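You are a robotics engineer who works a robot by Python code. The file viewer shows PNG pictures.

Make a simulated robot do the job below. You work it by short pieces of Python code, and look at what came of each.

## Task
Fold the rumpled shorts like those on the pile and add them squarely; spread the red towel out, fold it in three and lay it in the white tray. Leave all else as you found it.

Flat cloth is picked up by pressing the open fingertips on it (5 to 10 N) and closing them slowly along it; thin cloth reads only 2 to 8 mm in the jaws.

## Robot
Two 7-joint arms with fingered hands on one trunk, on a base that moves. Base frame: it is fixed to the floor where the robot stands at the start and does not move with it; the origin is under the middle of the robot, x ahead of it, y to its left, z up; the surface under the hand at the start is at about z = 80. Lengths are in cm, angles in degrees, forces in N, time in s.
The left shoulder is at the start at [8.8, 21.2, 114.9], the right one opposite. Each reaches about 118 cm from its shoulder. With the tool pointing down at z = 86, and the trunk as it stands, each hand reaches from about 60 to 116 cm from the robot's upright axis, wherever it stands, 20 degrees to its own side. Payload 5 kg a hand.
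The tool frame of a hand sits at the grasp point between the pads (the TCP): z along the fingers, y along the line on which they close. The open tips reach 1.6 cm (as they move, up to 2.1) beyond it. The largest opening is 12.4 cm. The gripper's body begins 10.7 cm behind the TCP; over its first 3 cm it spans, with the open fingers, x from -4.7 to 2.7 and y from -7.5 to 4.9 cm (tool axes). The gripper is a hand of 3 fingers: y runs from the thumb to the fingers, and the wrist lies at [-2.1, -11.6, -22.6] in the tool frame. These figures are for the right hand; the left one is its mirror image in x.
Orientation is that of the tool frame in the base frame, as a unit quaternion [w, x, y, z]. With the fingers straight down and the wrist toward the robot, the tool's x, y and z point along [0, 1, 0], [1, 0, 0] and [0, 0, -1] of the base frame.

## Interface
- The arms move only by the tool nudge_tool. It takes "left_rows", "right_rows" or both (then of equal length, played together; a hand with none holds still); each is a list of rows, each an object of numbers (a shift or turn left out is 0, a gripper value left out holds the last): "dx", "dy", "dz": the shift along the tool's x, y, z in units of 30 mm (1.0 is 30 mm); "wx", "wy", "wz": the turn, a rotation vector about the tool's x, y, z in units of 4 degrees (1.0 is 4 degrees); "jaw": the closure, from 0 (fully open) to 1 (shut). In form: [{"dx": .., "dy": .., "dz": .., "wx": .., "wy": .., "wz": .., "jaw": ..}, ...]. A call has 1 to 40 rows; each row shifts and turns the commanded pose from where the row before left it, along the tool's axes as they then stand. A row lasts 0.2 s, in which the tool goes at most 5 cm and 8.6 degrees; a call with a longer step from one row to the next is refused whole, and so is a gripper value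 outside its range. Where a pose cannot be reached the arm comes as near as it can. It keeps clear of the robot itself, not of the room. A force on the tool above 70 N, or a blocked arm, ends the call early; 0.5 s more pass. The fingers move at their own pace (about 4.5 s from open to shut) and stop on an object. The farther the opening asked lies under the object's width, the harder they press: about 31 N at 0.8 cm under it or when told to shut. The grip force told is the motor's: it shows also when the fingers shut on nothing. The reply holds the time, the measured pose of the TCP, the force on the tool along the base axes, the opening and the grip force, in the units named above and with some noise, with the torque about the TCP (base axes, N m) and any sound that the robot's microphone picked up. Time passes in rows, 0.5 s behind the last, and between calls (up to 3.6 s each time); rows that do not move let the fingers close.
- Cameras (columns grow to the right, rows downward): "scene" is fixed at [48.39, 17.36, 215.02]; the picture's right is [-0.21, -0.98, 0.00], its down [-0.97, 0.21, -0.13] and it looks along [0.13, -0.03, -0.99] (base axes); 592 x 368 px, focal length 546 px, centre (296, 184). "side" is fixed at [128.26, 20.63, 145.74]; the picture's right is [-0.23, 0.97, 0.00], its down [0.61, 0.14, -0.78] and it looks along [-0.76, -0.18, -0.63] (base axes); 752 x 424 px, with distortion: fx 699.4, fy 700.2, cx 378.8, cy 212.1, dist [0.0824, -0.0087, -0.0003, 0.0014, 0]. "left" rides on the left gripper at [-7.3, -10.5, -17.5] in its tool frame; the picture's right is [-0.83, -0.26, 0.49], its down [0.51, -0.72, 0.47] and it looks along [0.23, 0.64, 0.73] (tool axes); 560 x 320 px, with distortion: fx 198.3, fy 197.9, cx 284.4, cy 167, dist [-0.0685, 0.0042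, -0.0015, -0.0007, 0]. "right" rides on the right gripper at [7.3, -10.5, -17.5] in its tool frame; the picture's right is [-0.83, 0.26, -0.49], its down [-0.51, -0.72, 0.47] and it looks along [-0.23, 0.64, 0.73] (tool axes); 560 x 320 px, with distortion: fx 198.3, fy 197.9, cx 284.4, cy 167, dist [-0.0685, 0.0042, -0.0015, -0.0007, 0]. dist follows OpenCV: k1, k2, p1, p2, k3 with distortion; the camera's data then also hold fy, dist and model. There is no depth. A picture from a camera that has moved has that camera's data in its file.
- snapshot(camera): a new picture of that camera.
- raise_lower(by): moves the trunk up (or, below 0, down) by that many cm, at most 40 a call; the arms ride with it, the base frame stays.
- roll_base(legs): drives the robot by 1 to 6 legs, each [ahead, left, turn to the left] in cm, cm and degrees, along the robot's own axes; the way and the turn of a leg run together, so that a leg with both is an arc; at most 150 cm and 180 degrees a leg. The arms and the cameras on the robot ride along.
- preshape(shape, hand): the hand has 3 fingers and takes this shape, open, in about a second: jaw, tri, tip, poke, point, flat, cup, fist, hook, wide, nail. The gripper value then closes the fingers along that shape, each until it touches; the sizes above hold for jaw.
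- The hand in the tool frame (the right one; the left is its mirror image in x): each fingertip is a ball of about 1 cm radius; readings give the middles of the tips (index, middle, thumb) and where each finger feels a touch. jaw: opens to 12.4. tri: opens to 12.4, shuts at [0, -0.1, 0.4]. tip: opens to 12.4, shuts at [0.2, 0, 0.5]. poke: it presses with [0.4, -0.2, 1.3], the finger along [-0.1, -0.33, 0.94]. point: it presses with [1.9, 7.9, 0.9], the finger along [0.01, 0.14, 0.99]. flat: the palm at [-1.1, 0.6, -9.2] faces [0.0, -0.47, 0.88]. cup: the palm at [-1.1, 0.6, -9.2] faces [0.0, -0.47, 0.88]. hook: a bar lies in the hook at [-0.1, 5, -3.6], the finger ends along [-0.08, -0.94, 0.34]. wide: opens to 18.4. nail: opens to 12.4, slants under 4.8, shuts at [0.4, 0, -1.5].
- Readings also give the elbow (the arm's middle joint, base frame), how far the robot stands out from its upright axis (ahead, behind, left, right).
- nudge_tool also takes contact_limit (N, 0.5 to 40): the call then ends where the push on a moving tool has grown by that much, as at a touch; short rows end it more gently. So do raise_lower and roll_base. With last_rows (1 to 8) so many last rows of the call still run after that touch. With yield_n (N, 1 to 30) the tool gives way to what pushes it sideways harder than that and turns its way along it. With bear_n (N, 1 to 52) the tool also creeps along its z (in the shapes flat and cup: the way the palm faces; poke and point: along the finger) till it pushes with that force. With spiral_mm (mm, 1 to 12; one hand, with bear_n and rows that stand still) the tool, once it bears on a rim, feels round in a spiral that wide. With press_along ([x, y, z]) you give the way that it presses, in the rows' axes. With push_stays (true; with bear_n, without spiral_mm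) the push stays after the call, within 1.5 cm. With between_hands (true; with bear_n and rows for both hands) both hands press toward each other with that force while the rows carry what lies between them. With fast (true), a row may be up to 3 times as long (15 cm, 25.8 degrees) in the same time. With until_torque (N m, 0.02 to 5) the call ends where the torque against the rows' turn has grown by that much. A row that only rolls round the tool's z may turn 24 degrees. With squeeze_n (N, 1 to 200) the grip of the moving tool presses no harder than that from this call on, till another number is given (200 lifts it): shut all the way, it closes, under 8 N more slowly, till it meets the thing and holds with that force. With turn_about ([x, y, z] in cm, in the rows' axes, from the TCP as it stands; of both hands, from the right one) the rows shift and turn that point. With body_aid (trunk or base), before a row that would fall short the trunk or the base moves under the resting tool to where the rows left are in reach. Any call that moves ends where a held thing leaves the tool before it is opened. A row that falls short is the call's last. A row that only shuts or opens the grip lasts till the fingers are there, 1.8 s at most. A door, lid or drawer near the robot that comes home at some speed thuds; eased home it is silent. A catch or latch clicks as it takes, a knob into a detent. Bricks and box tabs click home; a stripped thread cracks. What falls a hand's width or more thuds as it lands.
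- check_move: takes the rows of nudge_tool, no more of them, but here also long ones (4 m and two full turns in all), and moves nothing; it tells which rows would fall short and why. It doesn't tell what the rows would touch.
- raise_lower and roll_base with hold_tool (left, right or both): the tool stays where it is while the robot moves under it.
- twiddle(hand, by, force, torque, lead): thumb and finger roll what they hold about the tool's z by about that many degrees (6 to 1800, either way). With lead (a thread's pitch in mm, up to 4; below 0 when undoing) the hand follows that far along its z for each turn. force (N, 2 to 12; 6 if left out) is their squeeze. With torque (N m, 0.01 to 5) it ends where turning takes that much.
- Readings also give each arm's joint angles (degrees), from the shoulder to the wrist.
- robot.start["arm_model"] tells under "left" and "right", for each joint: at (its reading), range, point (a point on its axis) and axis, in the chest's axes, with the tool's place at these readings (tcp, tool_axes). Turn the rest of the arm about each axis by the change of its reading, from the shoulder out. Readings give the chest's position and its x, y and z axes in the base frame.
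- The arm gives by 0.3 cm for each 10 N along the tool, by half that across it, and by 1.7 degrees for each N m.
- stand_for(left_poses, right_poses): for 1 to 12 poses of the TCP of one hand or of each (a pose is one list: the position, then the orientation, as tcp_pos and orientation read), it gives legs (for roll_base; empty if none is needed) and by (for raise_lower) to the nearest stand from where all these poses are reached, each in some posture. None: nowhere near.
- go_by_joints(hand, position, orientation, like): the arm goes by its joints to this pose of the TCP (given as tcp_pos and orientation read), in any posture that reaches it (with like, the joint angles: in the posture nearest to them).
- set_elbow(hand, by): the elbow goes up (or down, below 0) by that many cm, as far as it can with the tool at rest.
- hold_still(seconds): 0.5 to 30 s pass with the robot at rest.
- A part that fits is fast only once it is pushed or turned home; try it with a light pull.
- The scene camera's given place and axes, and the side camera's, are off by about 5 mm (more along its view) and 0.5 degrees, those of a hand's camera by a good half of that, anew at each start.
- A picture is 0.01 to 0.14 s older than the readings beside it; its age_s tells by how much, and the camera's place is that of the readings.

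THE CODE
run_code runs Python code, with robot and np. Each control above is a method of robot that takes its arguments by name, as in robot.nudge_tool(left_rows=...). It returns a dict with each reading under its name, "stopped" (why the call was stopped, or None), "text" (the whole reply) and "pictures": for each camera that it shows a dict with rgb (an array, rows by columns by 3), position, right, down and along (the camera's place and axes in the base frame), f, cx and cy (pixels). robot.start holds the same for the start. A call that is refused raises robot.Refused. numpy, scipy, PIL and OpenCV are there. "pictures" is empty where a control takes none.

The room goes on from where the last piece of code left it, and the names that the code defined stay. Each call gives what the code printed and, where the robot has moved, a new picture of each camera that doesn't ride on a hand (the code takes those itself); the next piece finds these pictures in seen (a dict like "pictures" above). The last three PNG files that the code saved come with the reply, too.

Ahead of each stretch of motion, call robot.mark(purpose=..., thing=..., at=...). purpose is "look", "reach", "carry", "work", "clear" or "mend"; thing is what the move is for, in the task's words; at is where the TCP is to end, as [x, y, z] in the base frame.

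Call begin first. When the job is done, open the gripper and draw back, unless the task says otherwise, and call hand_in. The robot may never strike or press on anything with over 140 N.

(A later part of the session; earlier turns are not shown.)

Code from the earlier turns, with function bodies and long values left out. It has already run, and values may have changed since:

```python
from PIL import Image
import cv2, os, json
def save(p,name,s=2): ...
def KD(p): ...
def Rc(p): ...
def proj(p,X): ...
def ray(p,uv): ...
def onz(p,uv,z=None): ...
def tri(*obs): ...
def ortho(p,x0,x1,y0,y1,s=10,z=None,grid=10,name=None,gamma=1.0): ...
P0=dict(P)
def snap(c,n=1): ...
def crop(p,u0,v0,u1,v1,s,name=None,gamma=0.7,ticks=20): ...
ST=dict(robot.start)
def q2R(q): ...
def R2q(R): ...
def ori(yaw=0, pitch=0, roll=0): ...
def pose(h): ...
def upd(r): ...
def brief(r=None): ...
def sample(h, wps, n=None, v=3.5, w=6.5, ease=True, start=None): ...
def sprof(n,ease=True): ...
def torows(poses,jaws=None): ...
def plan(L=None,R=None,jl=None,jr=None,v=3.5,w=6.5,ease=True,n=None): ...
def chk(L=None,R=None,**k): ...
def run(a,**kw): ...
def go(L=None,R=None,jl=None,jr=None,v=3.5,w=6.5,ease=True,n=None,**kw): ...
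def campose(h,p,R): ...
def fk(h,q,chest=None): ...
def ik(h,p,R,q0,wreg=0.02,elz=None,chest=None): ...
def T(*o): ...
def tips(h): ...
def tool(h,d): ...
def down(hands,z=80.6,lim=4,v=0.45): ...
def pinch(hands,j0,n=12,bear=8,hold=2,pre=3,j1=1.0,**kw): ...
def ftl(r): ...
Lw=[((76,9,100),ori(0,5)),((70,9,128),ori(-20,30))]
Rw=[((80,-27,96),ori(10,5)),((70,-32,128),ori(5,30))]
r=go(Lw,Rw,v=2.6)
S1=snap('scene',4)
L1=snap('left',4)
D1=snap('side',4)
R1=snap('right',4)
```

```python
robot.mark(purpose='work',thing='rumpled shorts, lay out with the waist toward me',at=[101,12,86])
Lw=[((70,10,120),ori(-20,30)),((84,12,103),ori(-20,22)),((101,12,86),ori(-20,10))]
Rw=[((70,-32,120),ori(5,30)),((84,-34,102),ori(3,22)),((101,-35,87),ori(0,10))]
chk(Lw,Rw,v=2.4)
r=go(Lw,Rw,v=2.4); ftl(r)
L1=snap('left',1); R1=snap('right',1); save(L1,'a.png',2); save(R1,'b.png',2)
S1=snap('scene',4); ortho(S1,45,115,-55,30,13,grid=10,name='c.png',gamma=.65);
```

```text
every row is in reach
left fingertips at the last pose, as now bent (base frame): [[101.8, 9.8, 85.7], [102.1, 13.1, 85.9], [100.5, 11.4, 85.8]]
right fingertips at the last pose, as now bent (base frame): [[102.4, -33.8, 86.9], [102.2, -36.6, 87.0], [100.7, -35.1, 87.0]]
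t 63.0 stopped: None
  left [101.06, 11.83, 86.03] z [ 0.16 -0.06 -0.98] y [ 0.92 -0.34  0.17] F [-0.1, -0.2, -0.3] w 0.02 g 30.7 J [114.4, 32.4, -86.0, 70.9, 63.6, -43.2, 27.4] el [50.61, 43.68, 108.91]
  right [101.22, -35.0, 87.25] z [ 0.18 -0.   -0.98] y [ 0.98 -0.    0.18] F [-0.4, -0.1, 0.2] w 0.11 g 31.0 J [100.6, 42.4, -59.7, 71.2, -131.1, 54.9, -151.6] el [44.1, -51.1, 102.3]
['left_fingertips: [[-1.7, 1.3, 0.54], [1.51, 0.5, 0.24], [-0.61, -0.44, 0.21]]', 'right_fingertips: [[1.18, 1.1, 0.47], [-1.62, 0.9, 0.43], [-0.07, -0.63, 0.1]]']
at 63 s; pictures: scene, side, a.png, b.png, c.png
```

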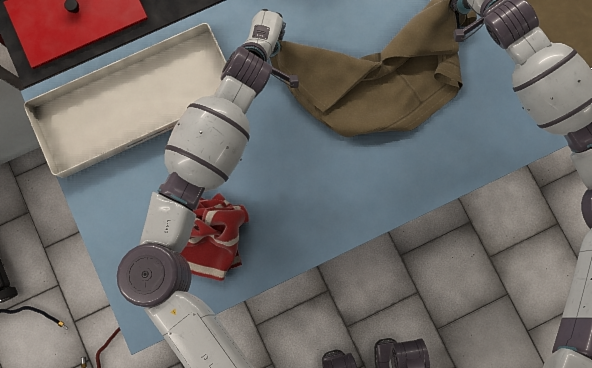

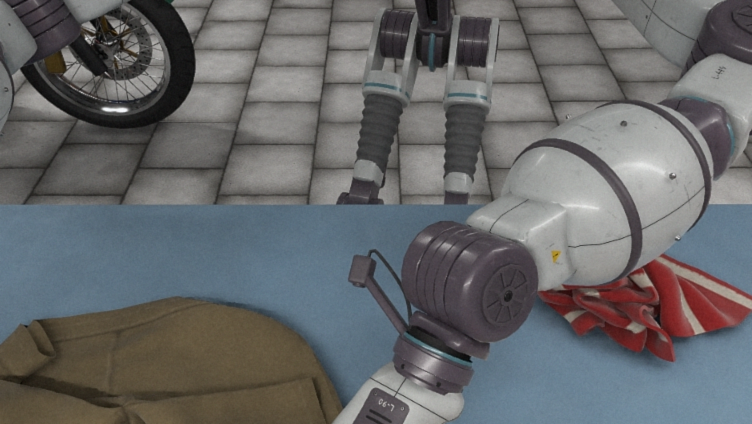

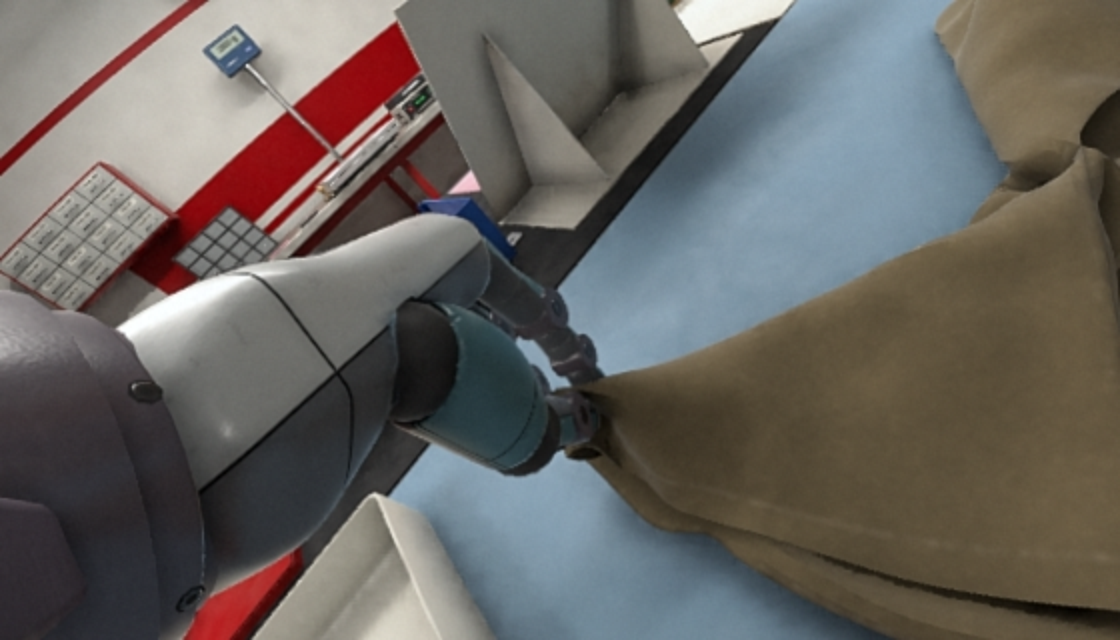

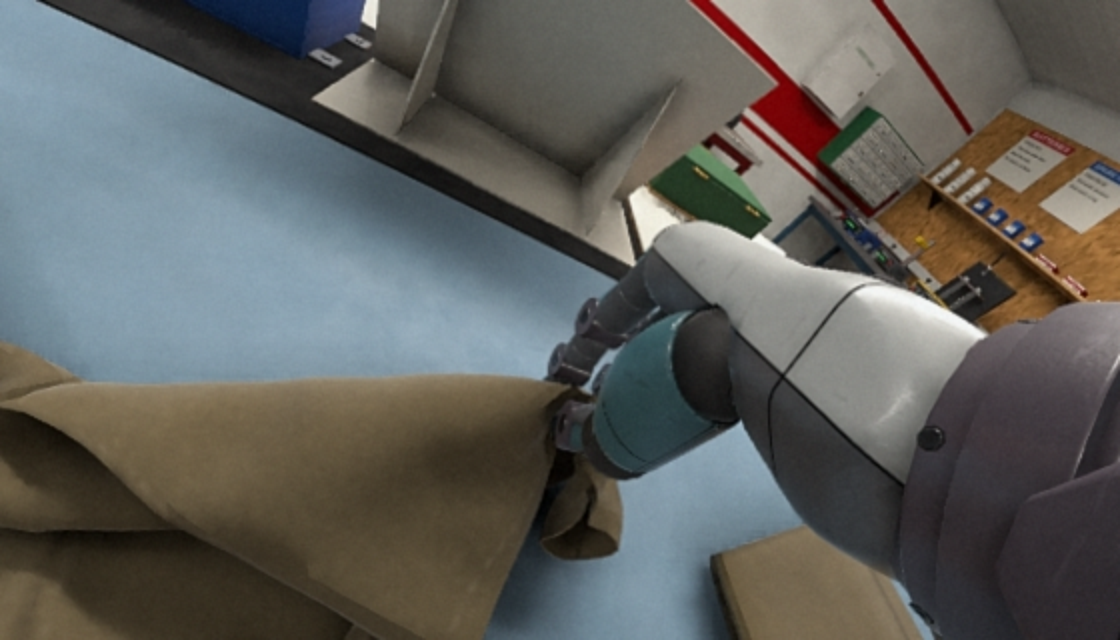

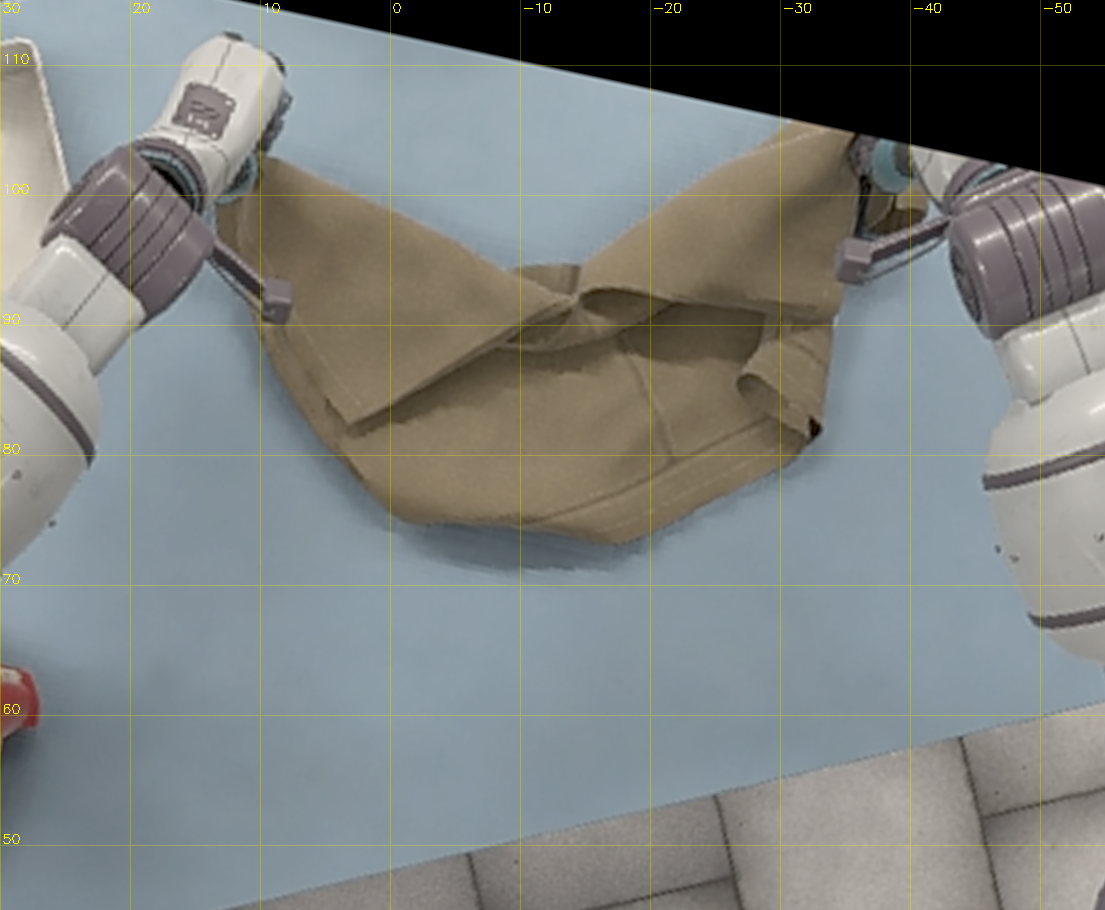

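```python
def release(hands,j=0.55,n=6):
    r=upd(robot.nudge_tool(**{h+'_rows':[{'jaw':j}]*n for h in hands})); return r
robot.mark(purpose='clear',thing='rumpled shorts',at=[101,12,92])
Lw=[((101,12.5,86.5),None),((99,14,93),ori(-20,5)),((80,15,99),ori(-20,0))]
Rw=[((101.2,-35.3,87.6),None),((99,-37,95),ori(0,5)),((81,-40,96),ori(0,0))]
release(['left','right'],0.5,5)
robot.mark(purpose='reach',thing='rumpled shorts, waist corner',at=[81,-40,96])
r=go(Lw,Rw,v=2.8); ftl(r)
L1=snap('left',3); R1=snap('right',3); S1=snap('scene',4); D1=snap('side',3)
crop(R1,0,40,320,320,5,'a.png',gamma=.6); crop(L1,260,20,560,320,4,'b.png',gamma=.6)
ortho(S1,60,115,-50,20,16,grid=10,name='c.png',gamma=.65);
```

```text
t 68.2 stopped: None
  left [79.99, 14.96, 98.96] z [ 0.01 -0.   -1.  ] y [ 0.94 -0.34  0.01] F [0.2, 0.1, -0.4] w 6.16 g 0.1 J [124.6, 49.8, -84.2, 105.7, 70.0, -66.8, 40.0] el [42.41, 55.4, 116.31]
  right [80.97, -39.99, 96.0] z [ 0.  0. -1.] y [1. 0. 0.] F [0.1, -0.2, 0.4] w 6.16 g 0.0 J [100.5, 63.6, -56.2, 100.8, -117.6, 73.6, -146.4] el [31.71, -62.7, 107.6]
['left_fingertips: [[-0.94, 4.06, 0.53], [1.66, 4.02, 0.5], [-0.03, -4.27, 0.4]]', 'right_fingertips: [[0.88, 4.06, 0.47], [-1.55, 3.96, 0.54], [-0.11, -4.16, 0.24]]']
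at 68 s; pictures: scene, side, a.png, b.png, c.png
```

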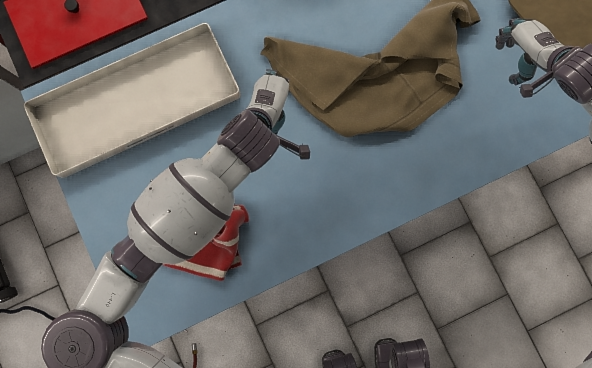

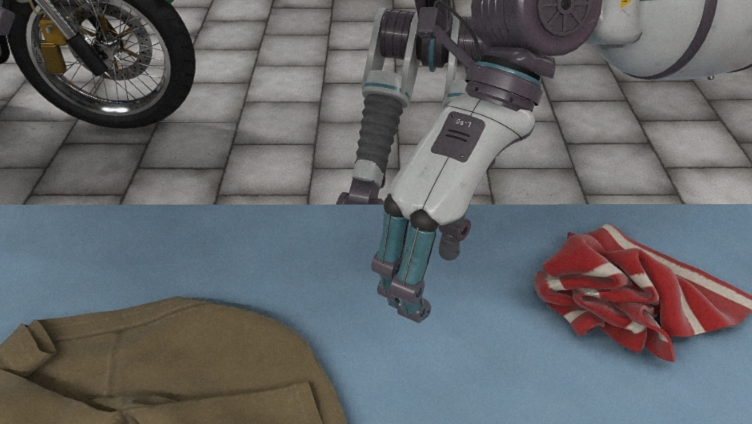

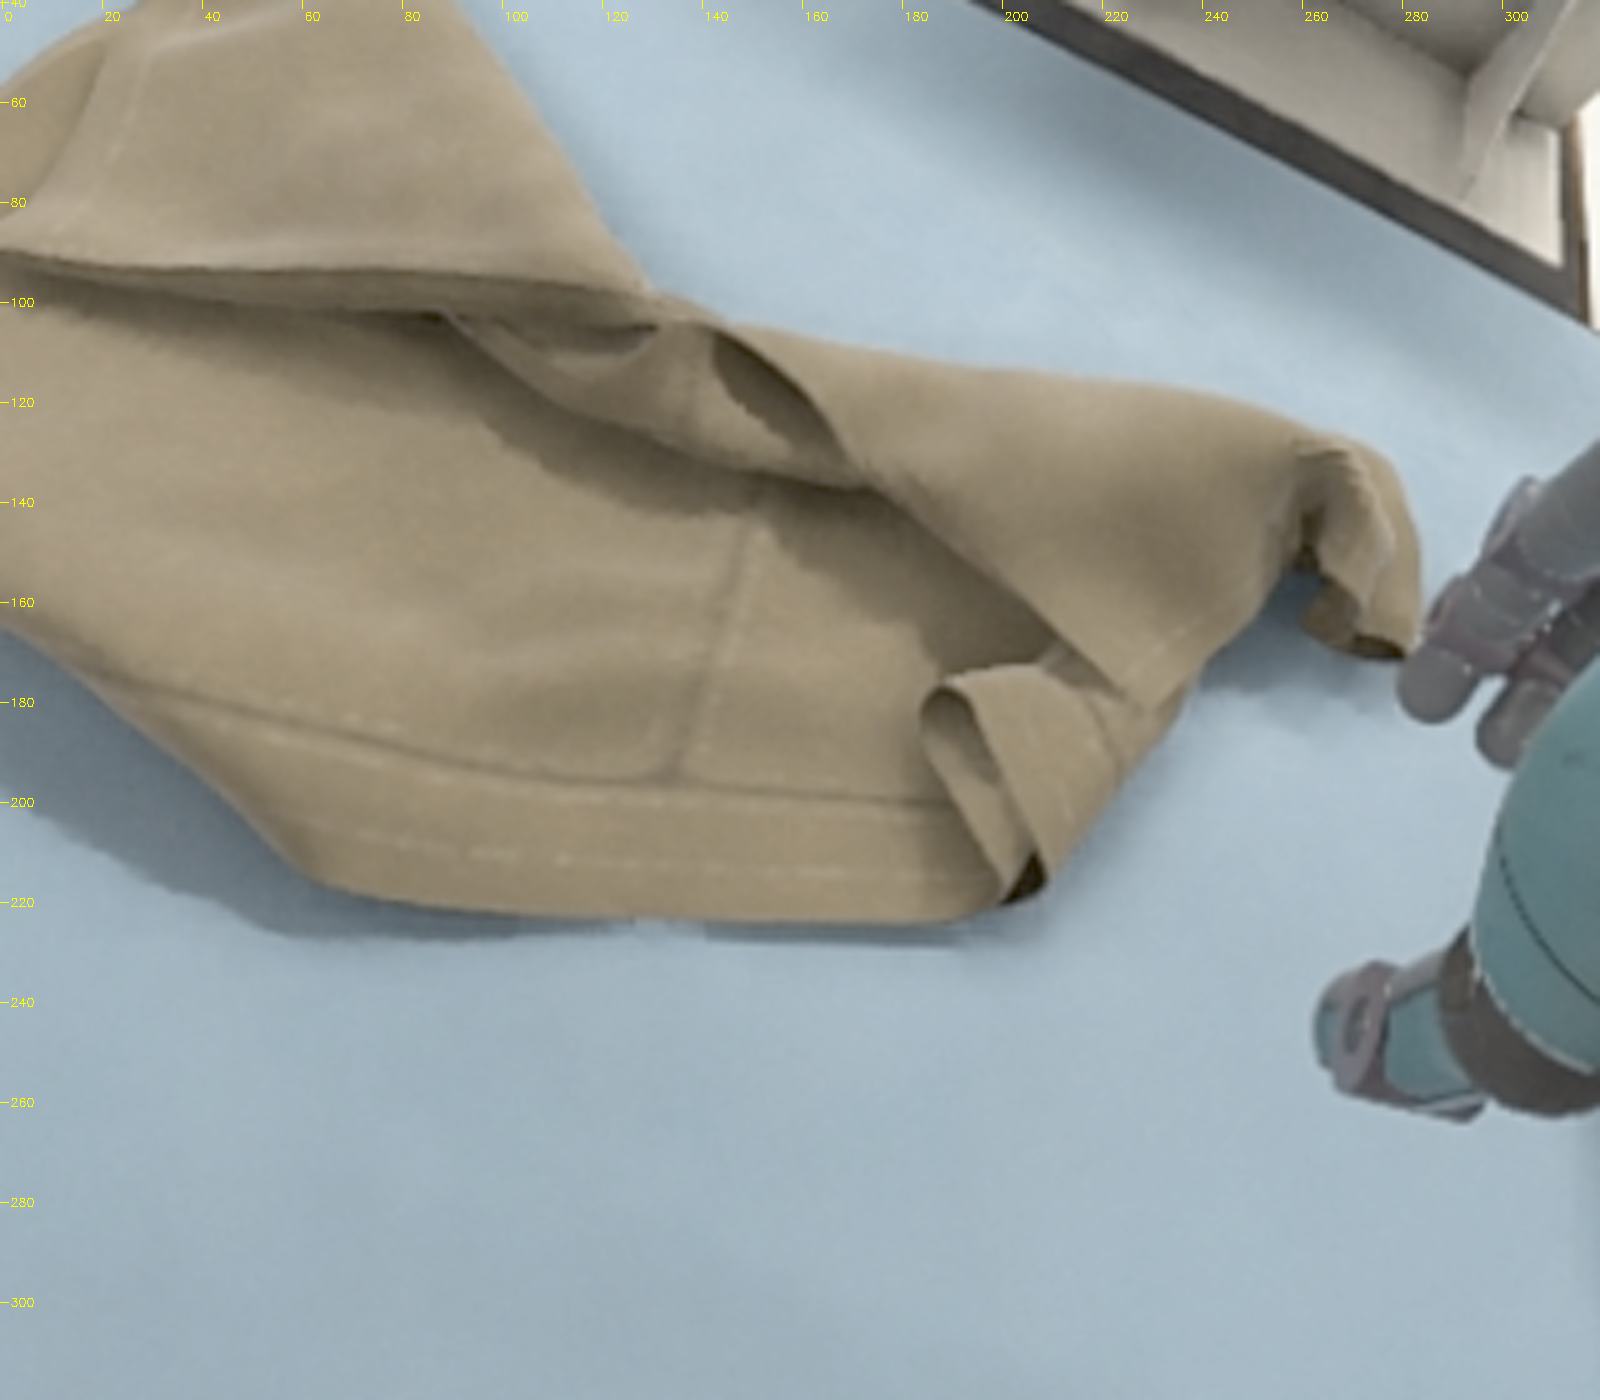

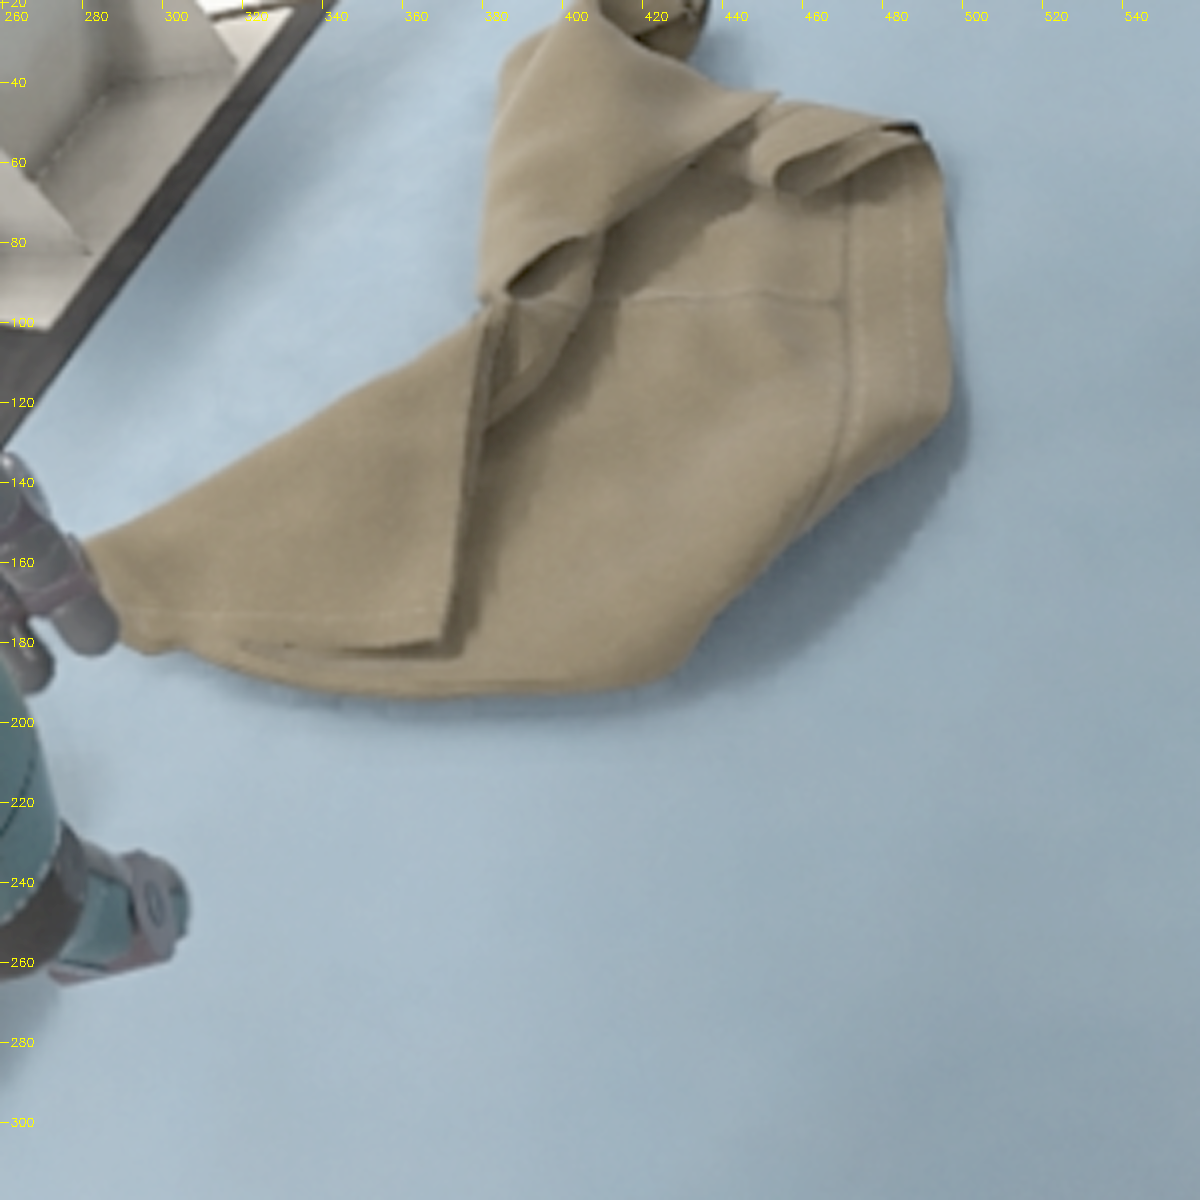

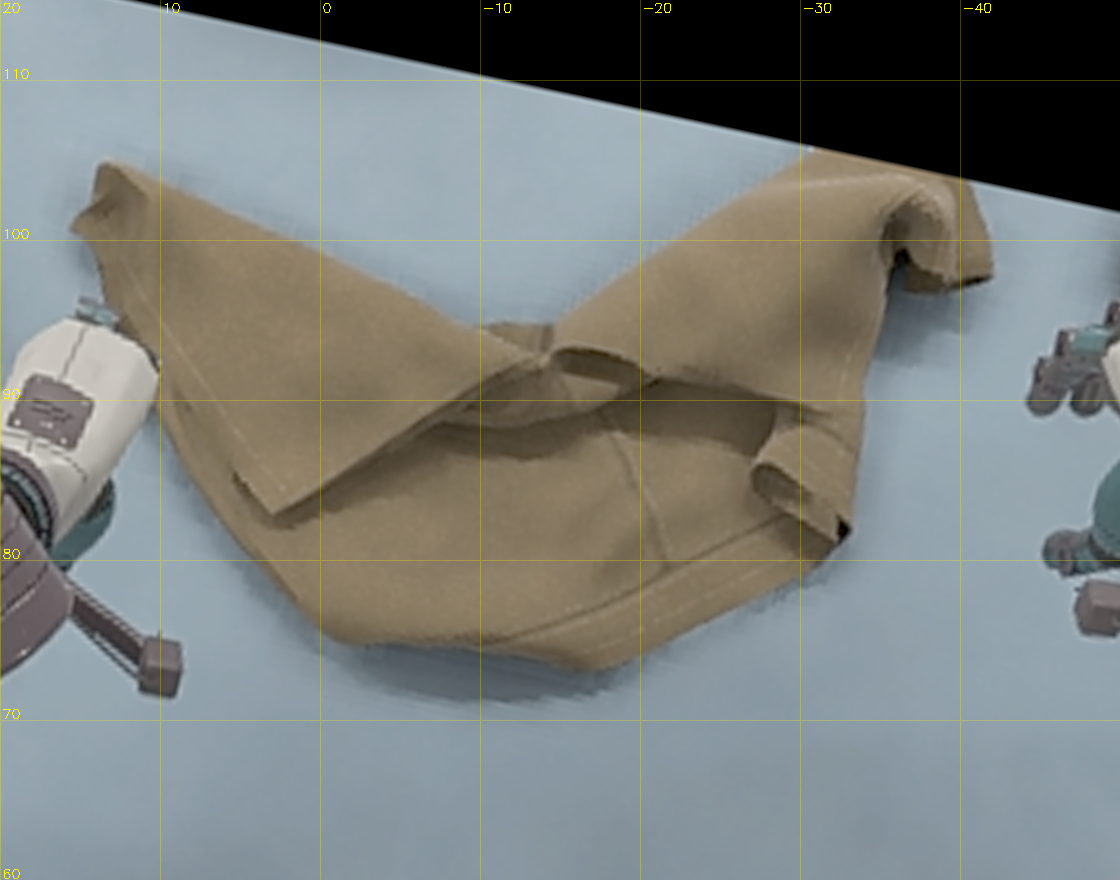

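```python
a=ortho(R1,68,98,-40,-5,22,z=80.3,grid=5,gamma=.6); b=ortho(L1,68,98,-40,-5,22,z=80.3,grid=5,gamma=.6)
Image.fromarray(np.hstack([a,b])).save('a.png')
print('loop',T((R1,(188,178)),(L1,(453,62))),'hole',T((R1,(205,217)),(L1,(488,52))),'seam',T((R1,(134,195)),(L1,(471,96))))
for yaw in (15,25): print(ik('right',np.array([81,-25,82.]),ori(yaw),ST['right_joint angles']))
```

```text
loop (array([ 85.7, -27.8,  82. ]), array([0.36, 0.36])) hole (array([ 81.6, -33.3,  81.2]), array([0.42, 0.42])) seam (array([ 79.6, -22.7,  79.9]), array([0.07, 0.07]))
(array([  93.,   54.,  -62.,  103., -125.,   64., -148.]), 0.0, 0.0, array([ 36., -58., 101.]))
(array([  93.,   54.,  -62.,  101., -117.,   60., -161.]), 0.0, 0.0, array([ 36., -58., 101.]))
at 68 s; pictures: a.png
```

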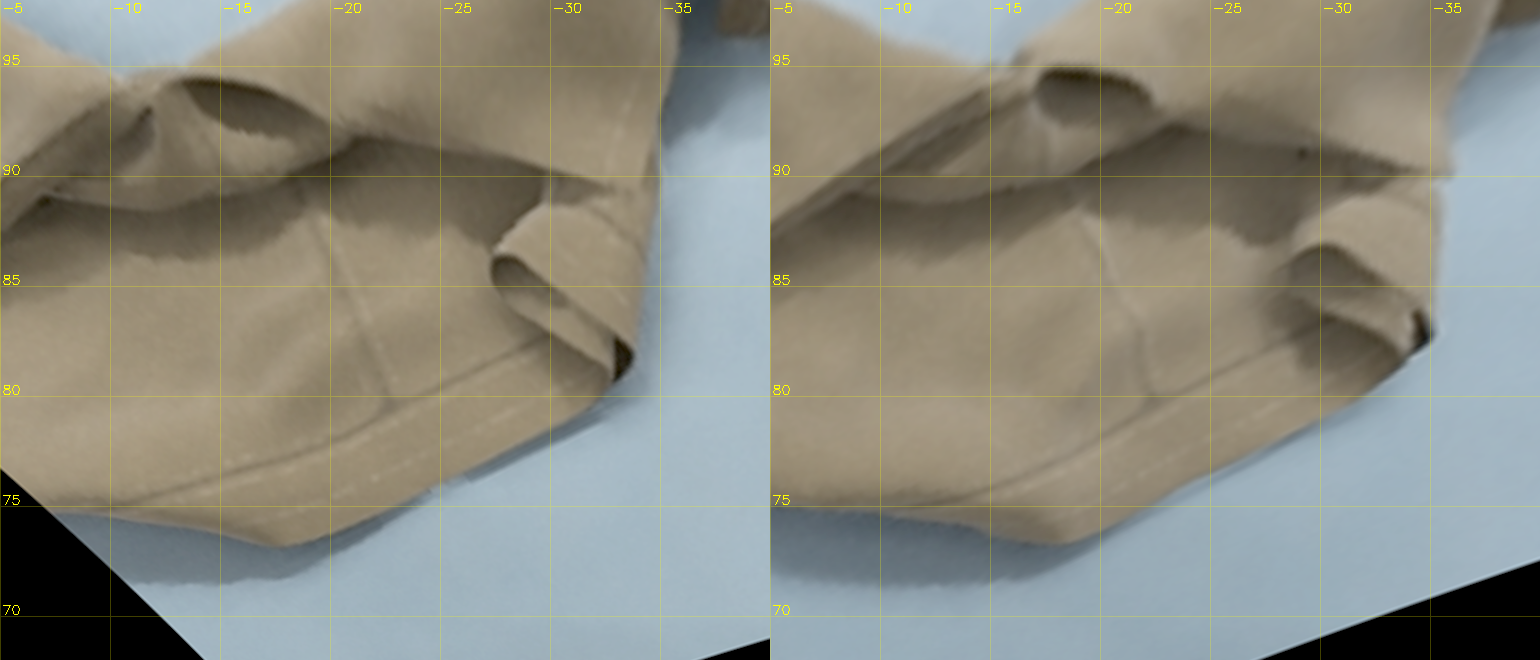

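```python
robot.mark(purpose='reach',thing='rumpled shorts, waistband',at=[81.5,-25.2,81.6])
go(R=[((81.3,-28,89),ori(16)),((81.5,-25.2,83),ori(22))],jr=0.58,v=2.6)
down(['right'])
r=pinch(['right'],0.58,n=11,pre=2)
robot.mark(purpose='work',thing='rumpled shorts, lift by the waistband',at=[74,-24,124])
Rw=[((81,-25,88),ori(20,3)),((74,-24,124),ori(0,20))]
r=go(R=Rw,v=2.6); ftl(r)
L1=snap('left',2); R1=snap('right',2); save(L1,'a.png',3); save(R1,'b.png',2)
```

```text
t 70.7 stopped: None
  left [79.94, 14.95, 99.01] z [ 0. -0. -1.] y [ 0.94 -0.34  0.  ] F [0.0, 0.0, 0.0] w 6.16 g 0.0 J [124.7, 49.8, -84.2, 105.7, 70.2, -66.9, 40.0] el [42.41, 55.4, 116.31]
  right [81.44, -25.23, 83.02] z [-0.  0. -1.] y [ 0.93  0.37 -0.  ] F [0.0, -0.5, 0.5] w 5.2 g 0.0 J [93.1, 53.8, -60.8, 100.6, -119.2, 62.6, -158.0] el [36.32, -57.91, 101.11]
t 72.2 stopped: stopped in row 5 (right hand): the force on the tool changed by as much as was asked; the commanded pose now lies on the row's line, as far along as the tool got
  left [79.92, 14.96, 99.0] z [ 0. -0. -1.] y [ 0.94 -0.34  0.  ] F [0.3, 0.1, -0.1] w 6.16 g 0.0 J [124.7, 49.8, -84.2, 105.7, 70.2, -66.9, 39.9] el [42.41, 55.4, 116.31]
  right [81.45, -25.14, 81.96] z [-0.  0. -1.] y [ 0.93  0.37 -0.  ] F [0.0, 0.3, 1.5] w 5.24 g 0.1 J [92.3, 53.6, -61.0, 100.3, -119.8, 61.7, -157.9] el [36.2, -57.79, 100.71]
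t 77.8 stopped: None
  left [79.89, 14.97, 99.03] z [ 0. -0. -1.] y [ 0.94 -0.34  0.  ] F [0.0, -0.1, -0.1] w 6.16 g 0.0 J [124.7, 49.8, -84.2, 105.7, 70.2, -66.9, 40.0] el [42.41, 55.4, 116.31]
  right [81.51, -25.18, 81.81] z [ 0.  0. -1.] y [0.93 0.37 0.  ] F [1.1, 0.4, 8.7] w 0.92 g 31.0 J [92.0, 53.7, -61.0, 100.3, -120.0, 61.1, -157.9] el [36.09, -57.9, 100.49]
left_fingertips: [[-0.94, 4.06, 0.53], [1.66, 4.02, 0.5], [-0.03, -4.27, 0.4]]
right_fingertips: [[0.83, 1.32, 0.42], [-1.49, 1.45, 0.37], [0.04, -0.74, 0.01]]
t 82.0 stopped: None
  left [79.97, 14.94, 98.97] z [ 0. -0. -1.] y [ 0.94 -0.34  0.  ] F [0.1, -0.3, -0.1] w 6.16 g 0.1 J [124.7, 49.8, -84.1, 105.7, 70.2, -66.9, 39.9] el [42.4, 55.38, 116.21]
  right [74.2, -24.04, 123.53] z [ 0.33  0.   -0.94] y [0.94 0.01 0.33] F [-0.2, 0.2, -2.6] w 0.77 g 30.8 J [118.9, 53.9, -48.6, 117.5, -123.2, 93.0, -130.2] el [39.21, -58.19, 115.1]
['left_fingertips: [[-0.94, 4.06, 0.53], [1.66, 4.02, 0.5], [-0.03, -4.27, 0.4]]', 'right_fingertips: [[0.74, 1.41, 0.43], [-1.49, 1.31, 0.36], [-0.08, -0.69, 0.07]]']
at 84 s; pictures: scene, side, a.png, b.png
```

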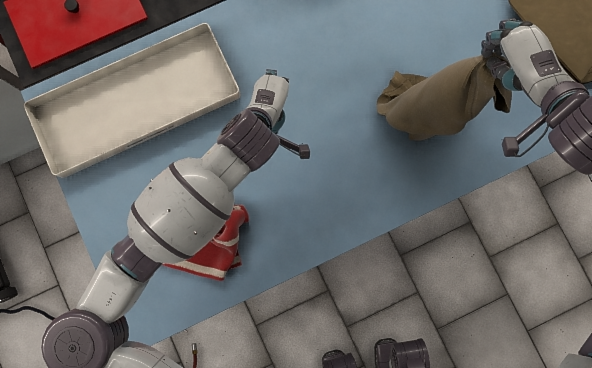

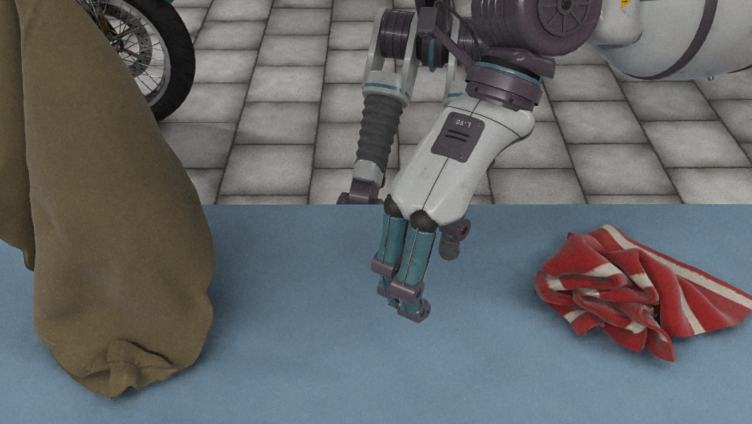

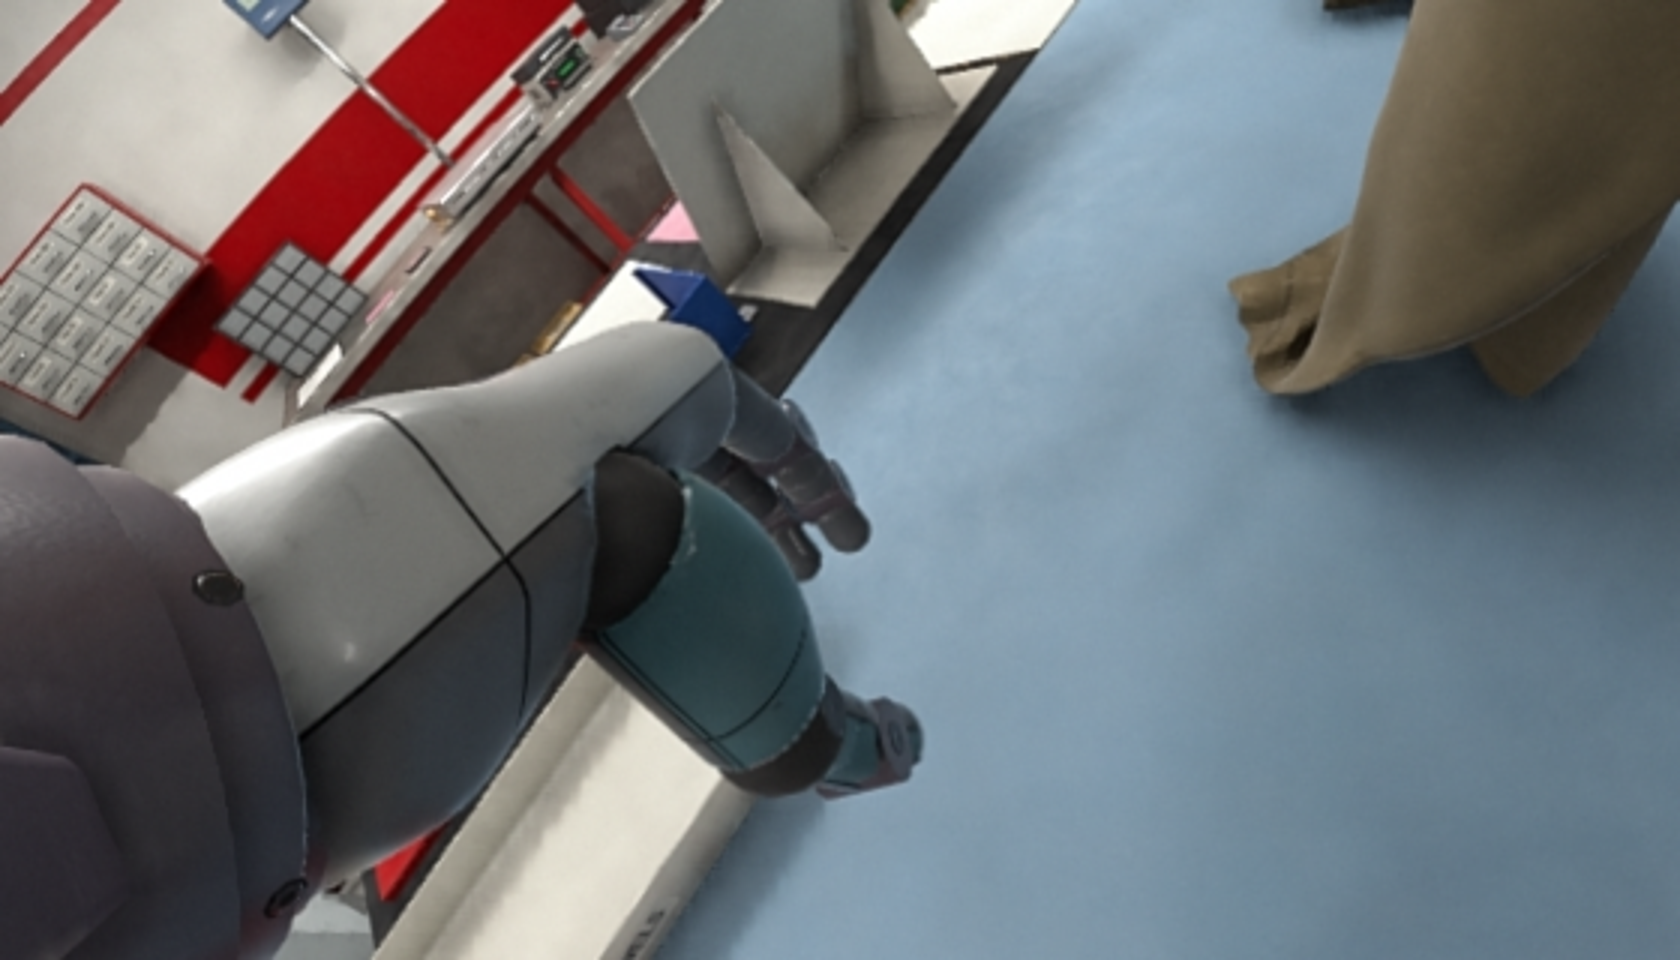

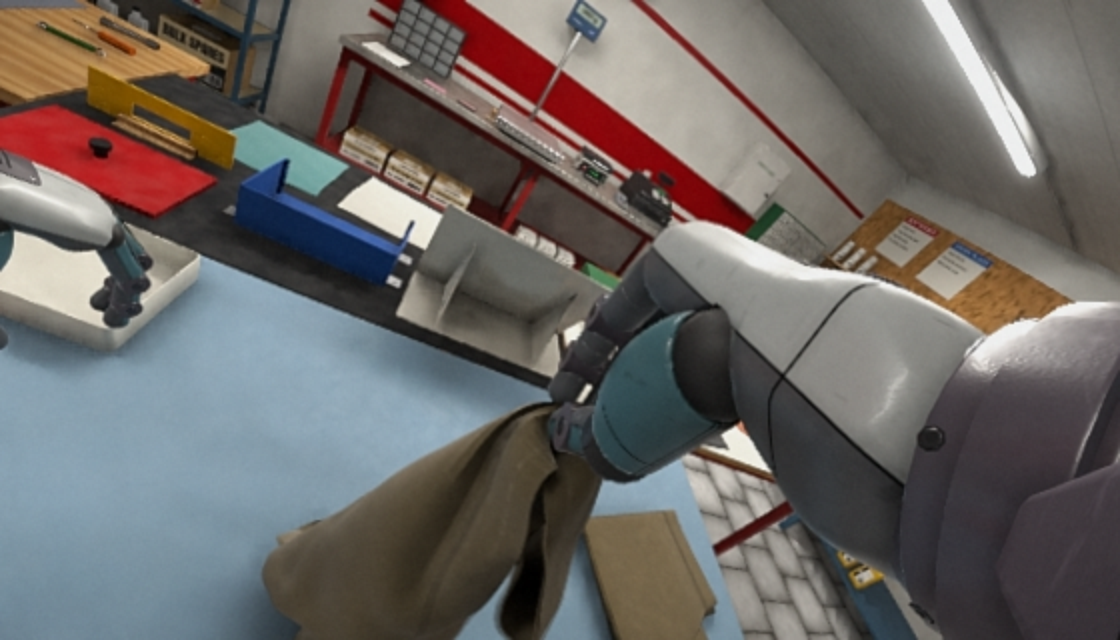

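```python
S1=snap('scene',6); R1=snap('right',4)
crop(S1,365,30,545,170,8,'a.png',gamma=.55); crop(R1,110,180,330,320,6,'b.png',gamma=.5);
for z in (115,110,105,100,95): print(z,onz(R1,(232,318),z).round(1),onz(R1,(262,315),z).round(1),onz(S1,(455,131),z).round(1),onz(S1,(500,108),z).round(1))
```

```text
115 [ 65.8 -24.1 115. ] [ 67.  -27.3 115. ] [ 64.7 -16.6 115. ] [ 67.3 -26.  115. ]
110 [ 67.6 -25.9 110. ] [ 69.1 -29.7 110. ] [ 65.6 -18.3 110. ] [ 68.2 -28.1 110. ]
105 [ 69.3 -27.6 105. ] [ 71.1 -32.2 105. ] [ 66.4 -20.  105. ] [ 69.1 -30.3 105. ]
100 [ 71.  -29.3 100. ] [ 73.1 -34.6 100. ] [ 67.2 -21.7 100. ] [ 70.1 -32.5 100. ]
95 [ 72.7 -31.   95. ] [ 75.1 -37.1  95. ] [ 68.  -23.4  95. ] [ 71.  -34.6  95. ]
at 85 s; pictures: a.png, b.png
```

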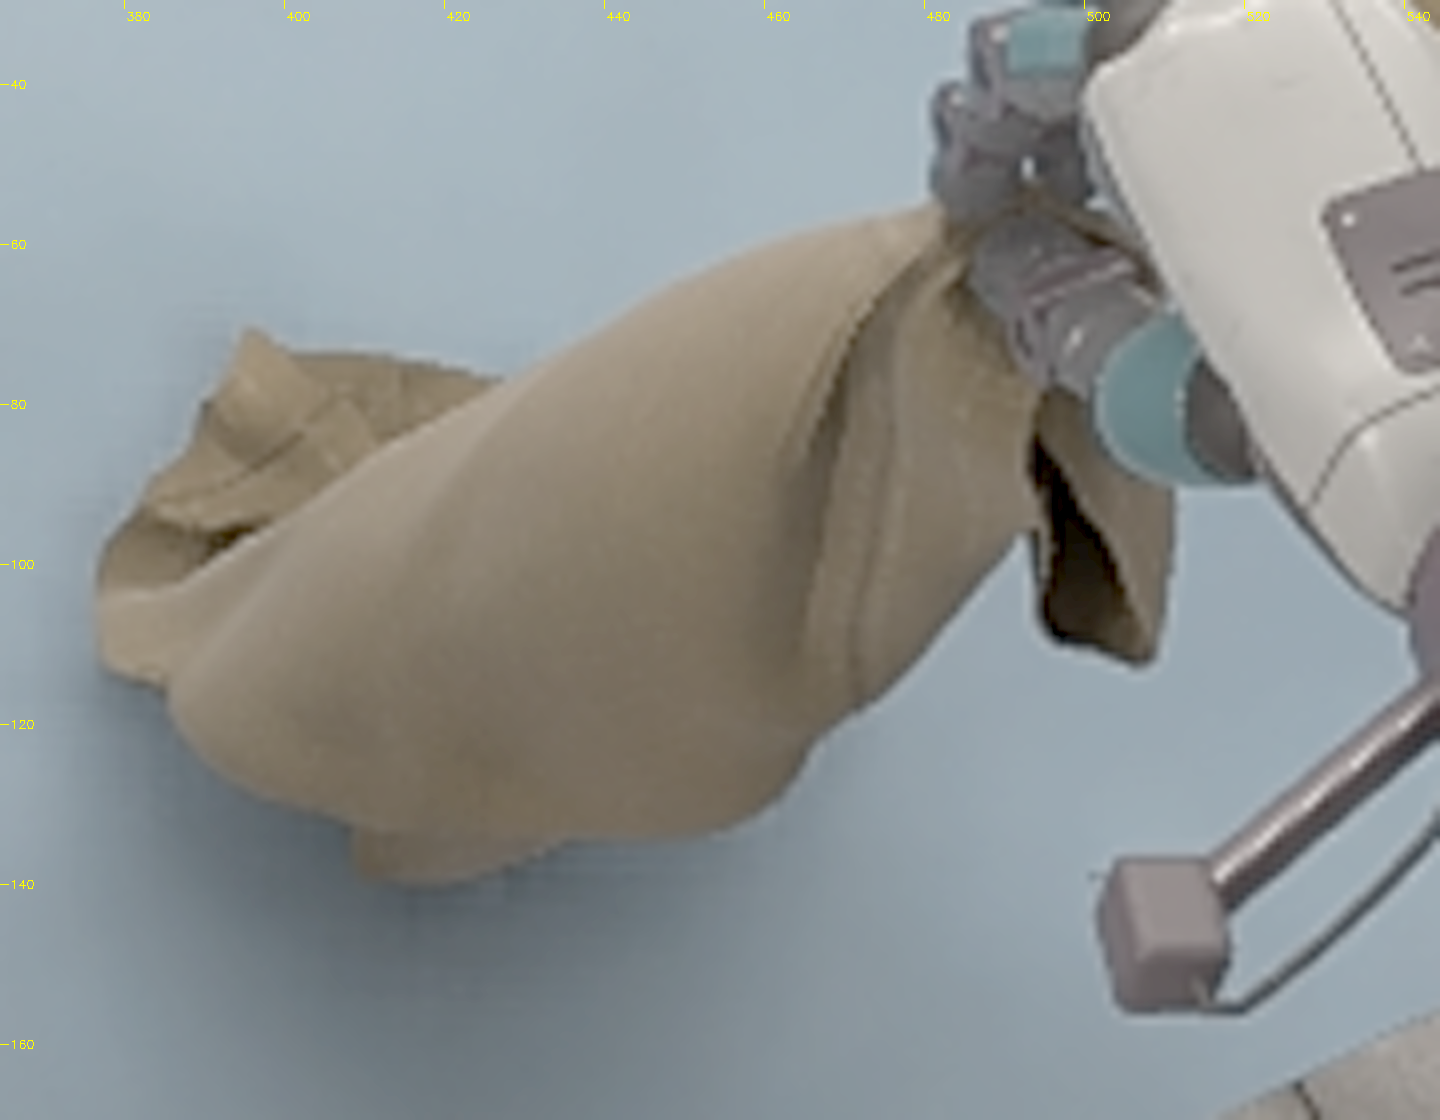

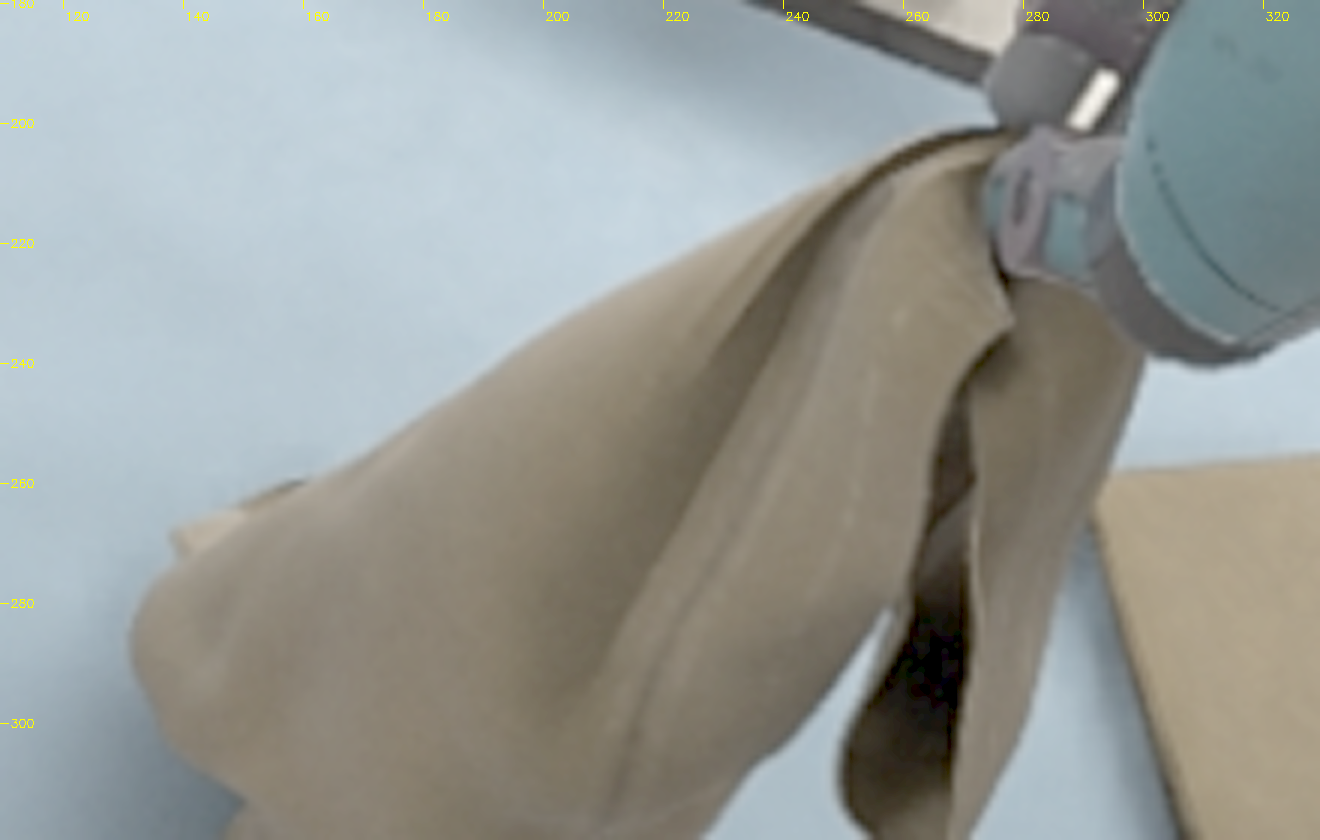

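```python
def preview(h,p,R,pts,name=None):
    c=campose(h,p,R); im=P0[h]['rgb'].copy()
    for uv in proj(c,np.array(pts,float)): cv2.circle(im,(int(uv[0]),int(uv[1])),4,(255,255,0),-1)
    return im
pts=[(74,-24,123),(67,-22,112),(67,-22,100),(69,-30,100),(70,-22,90)]
ims=[]
for p,R in [((60,0,101),ori(-15,15)),((60,-3,102),ori(-30,20)),((58,-6,102),ori(-25,30)),((60,-6,100),ori(-40,20))]:
    ims.append(preview('left',p,R,pts)); chk(L=[(p,R)])
Image.fromarray(np.vstack([np.hstack(ims[:2]),np.hstack(ims[2:])])).save('a.png')
```

```text
every row is in reach
left fingertips at the last pose, as now bent (base frame): [[63.6, -1.9, 101.6], [64.3, 0.5, 101.6], [56.2, 1.1, 99.5]]
every row is in reach
left fingertips at the last pose, as now bent (base frame): [[62.9, -5.7, 102.9], [64.2, -3.5, 102.9], [56.7, -1.1, 100.2]]
left hand would fall short: row 11 (row 11: joint 4 at its end (1 is at the shoulder); short by 1.1 cm and 1.0 degrees; the last pose is in reach with the trunk moved by 5.0 cm; with body_aid the robot looks for a place from which the rows are in reach)
left fingertips at the last pose, as now bent (base frame): [[61.0, -8.4, 103.6], [62.0, -6.1, 103.6], [54.9, -4.5, 99.5]]
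every row is in reach
left fingertips at the last pose, as now bent (base frame): [[62.4, -9.2, 100.9], [64.0, -7.3, 100.9], [57.1, -3.5, 98.2]]
at 85 s; pictures: scene, side, a.png
```

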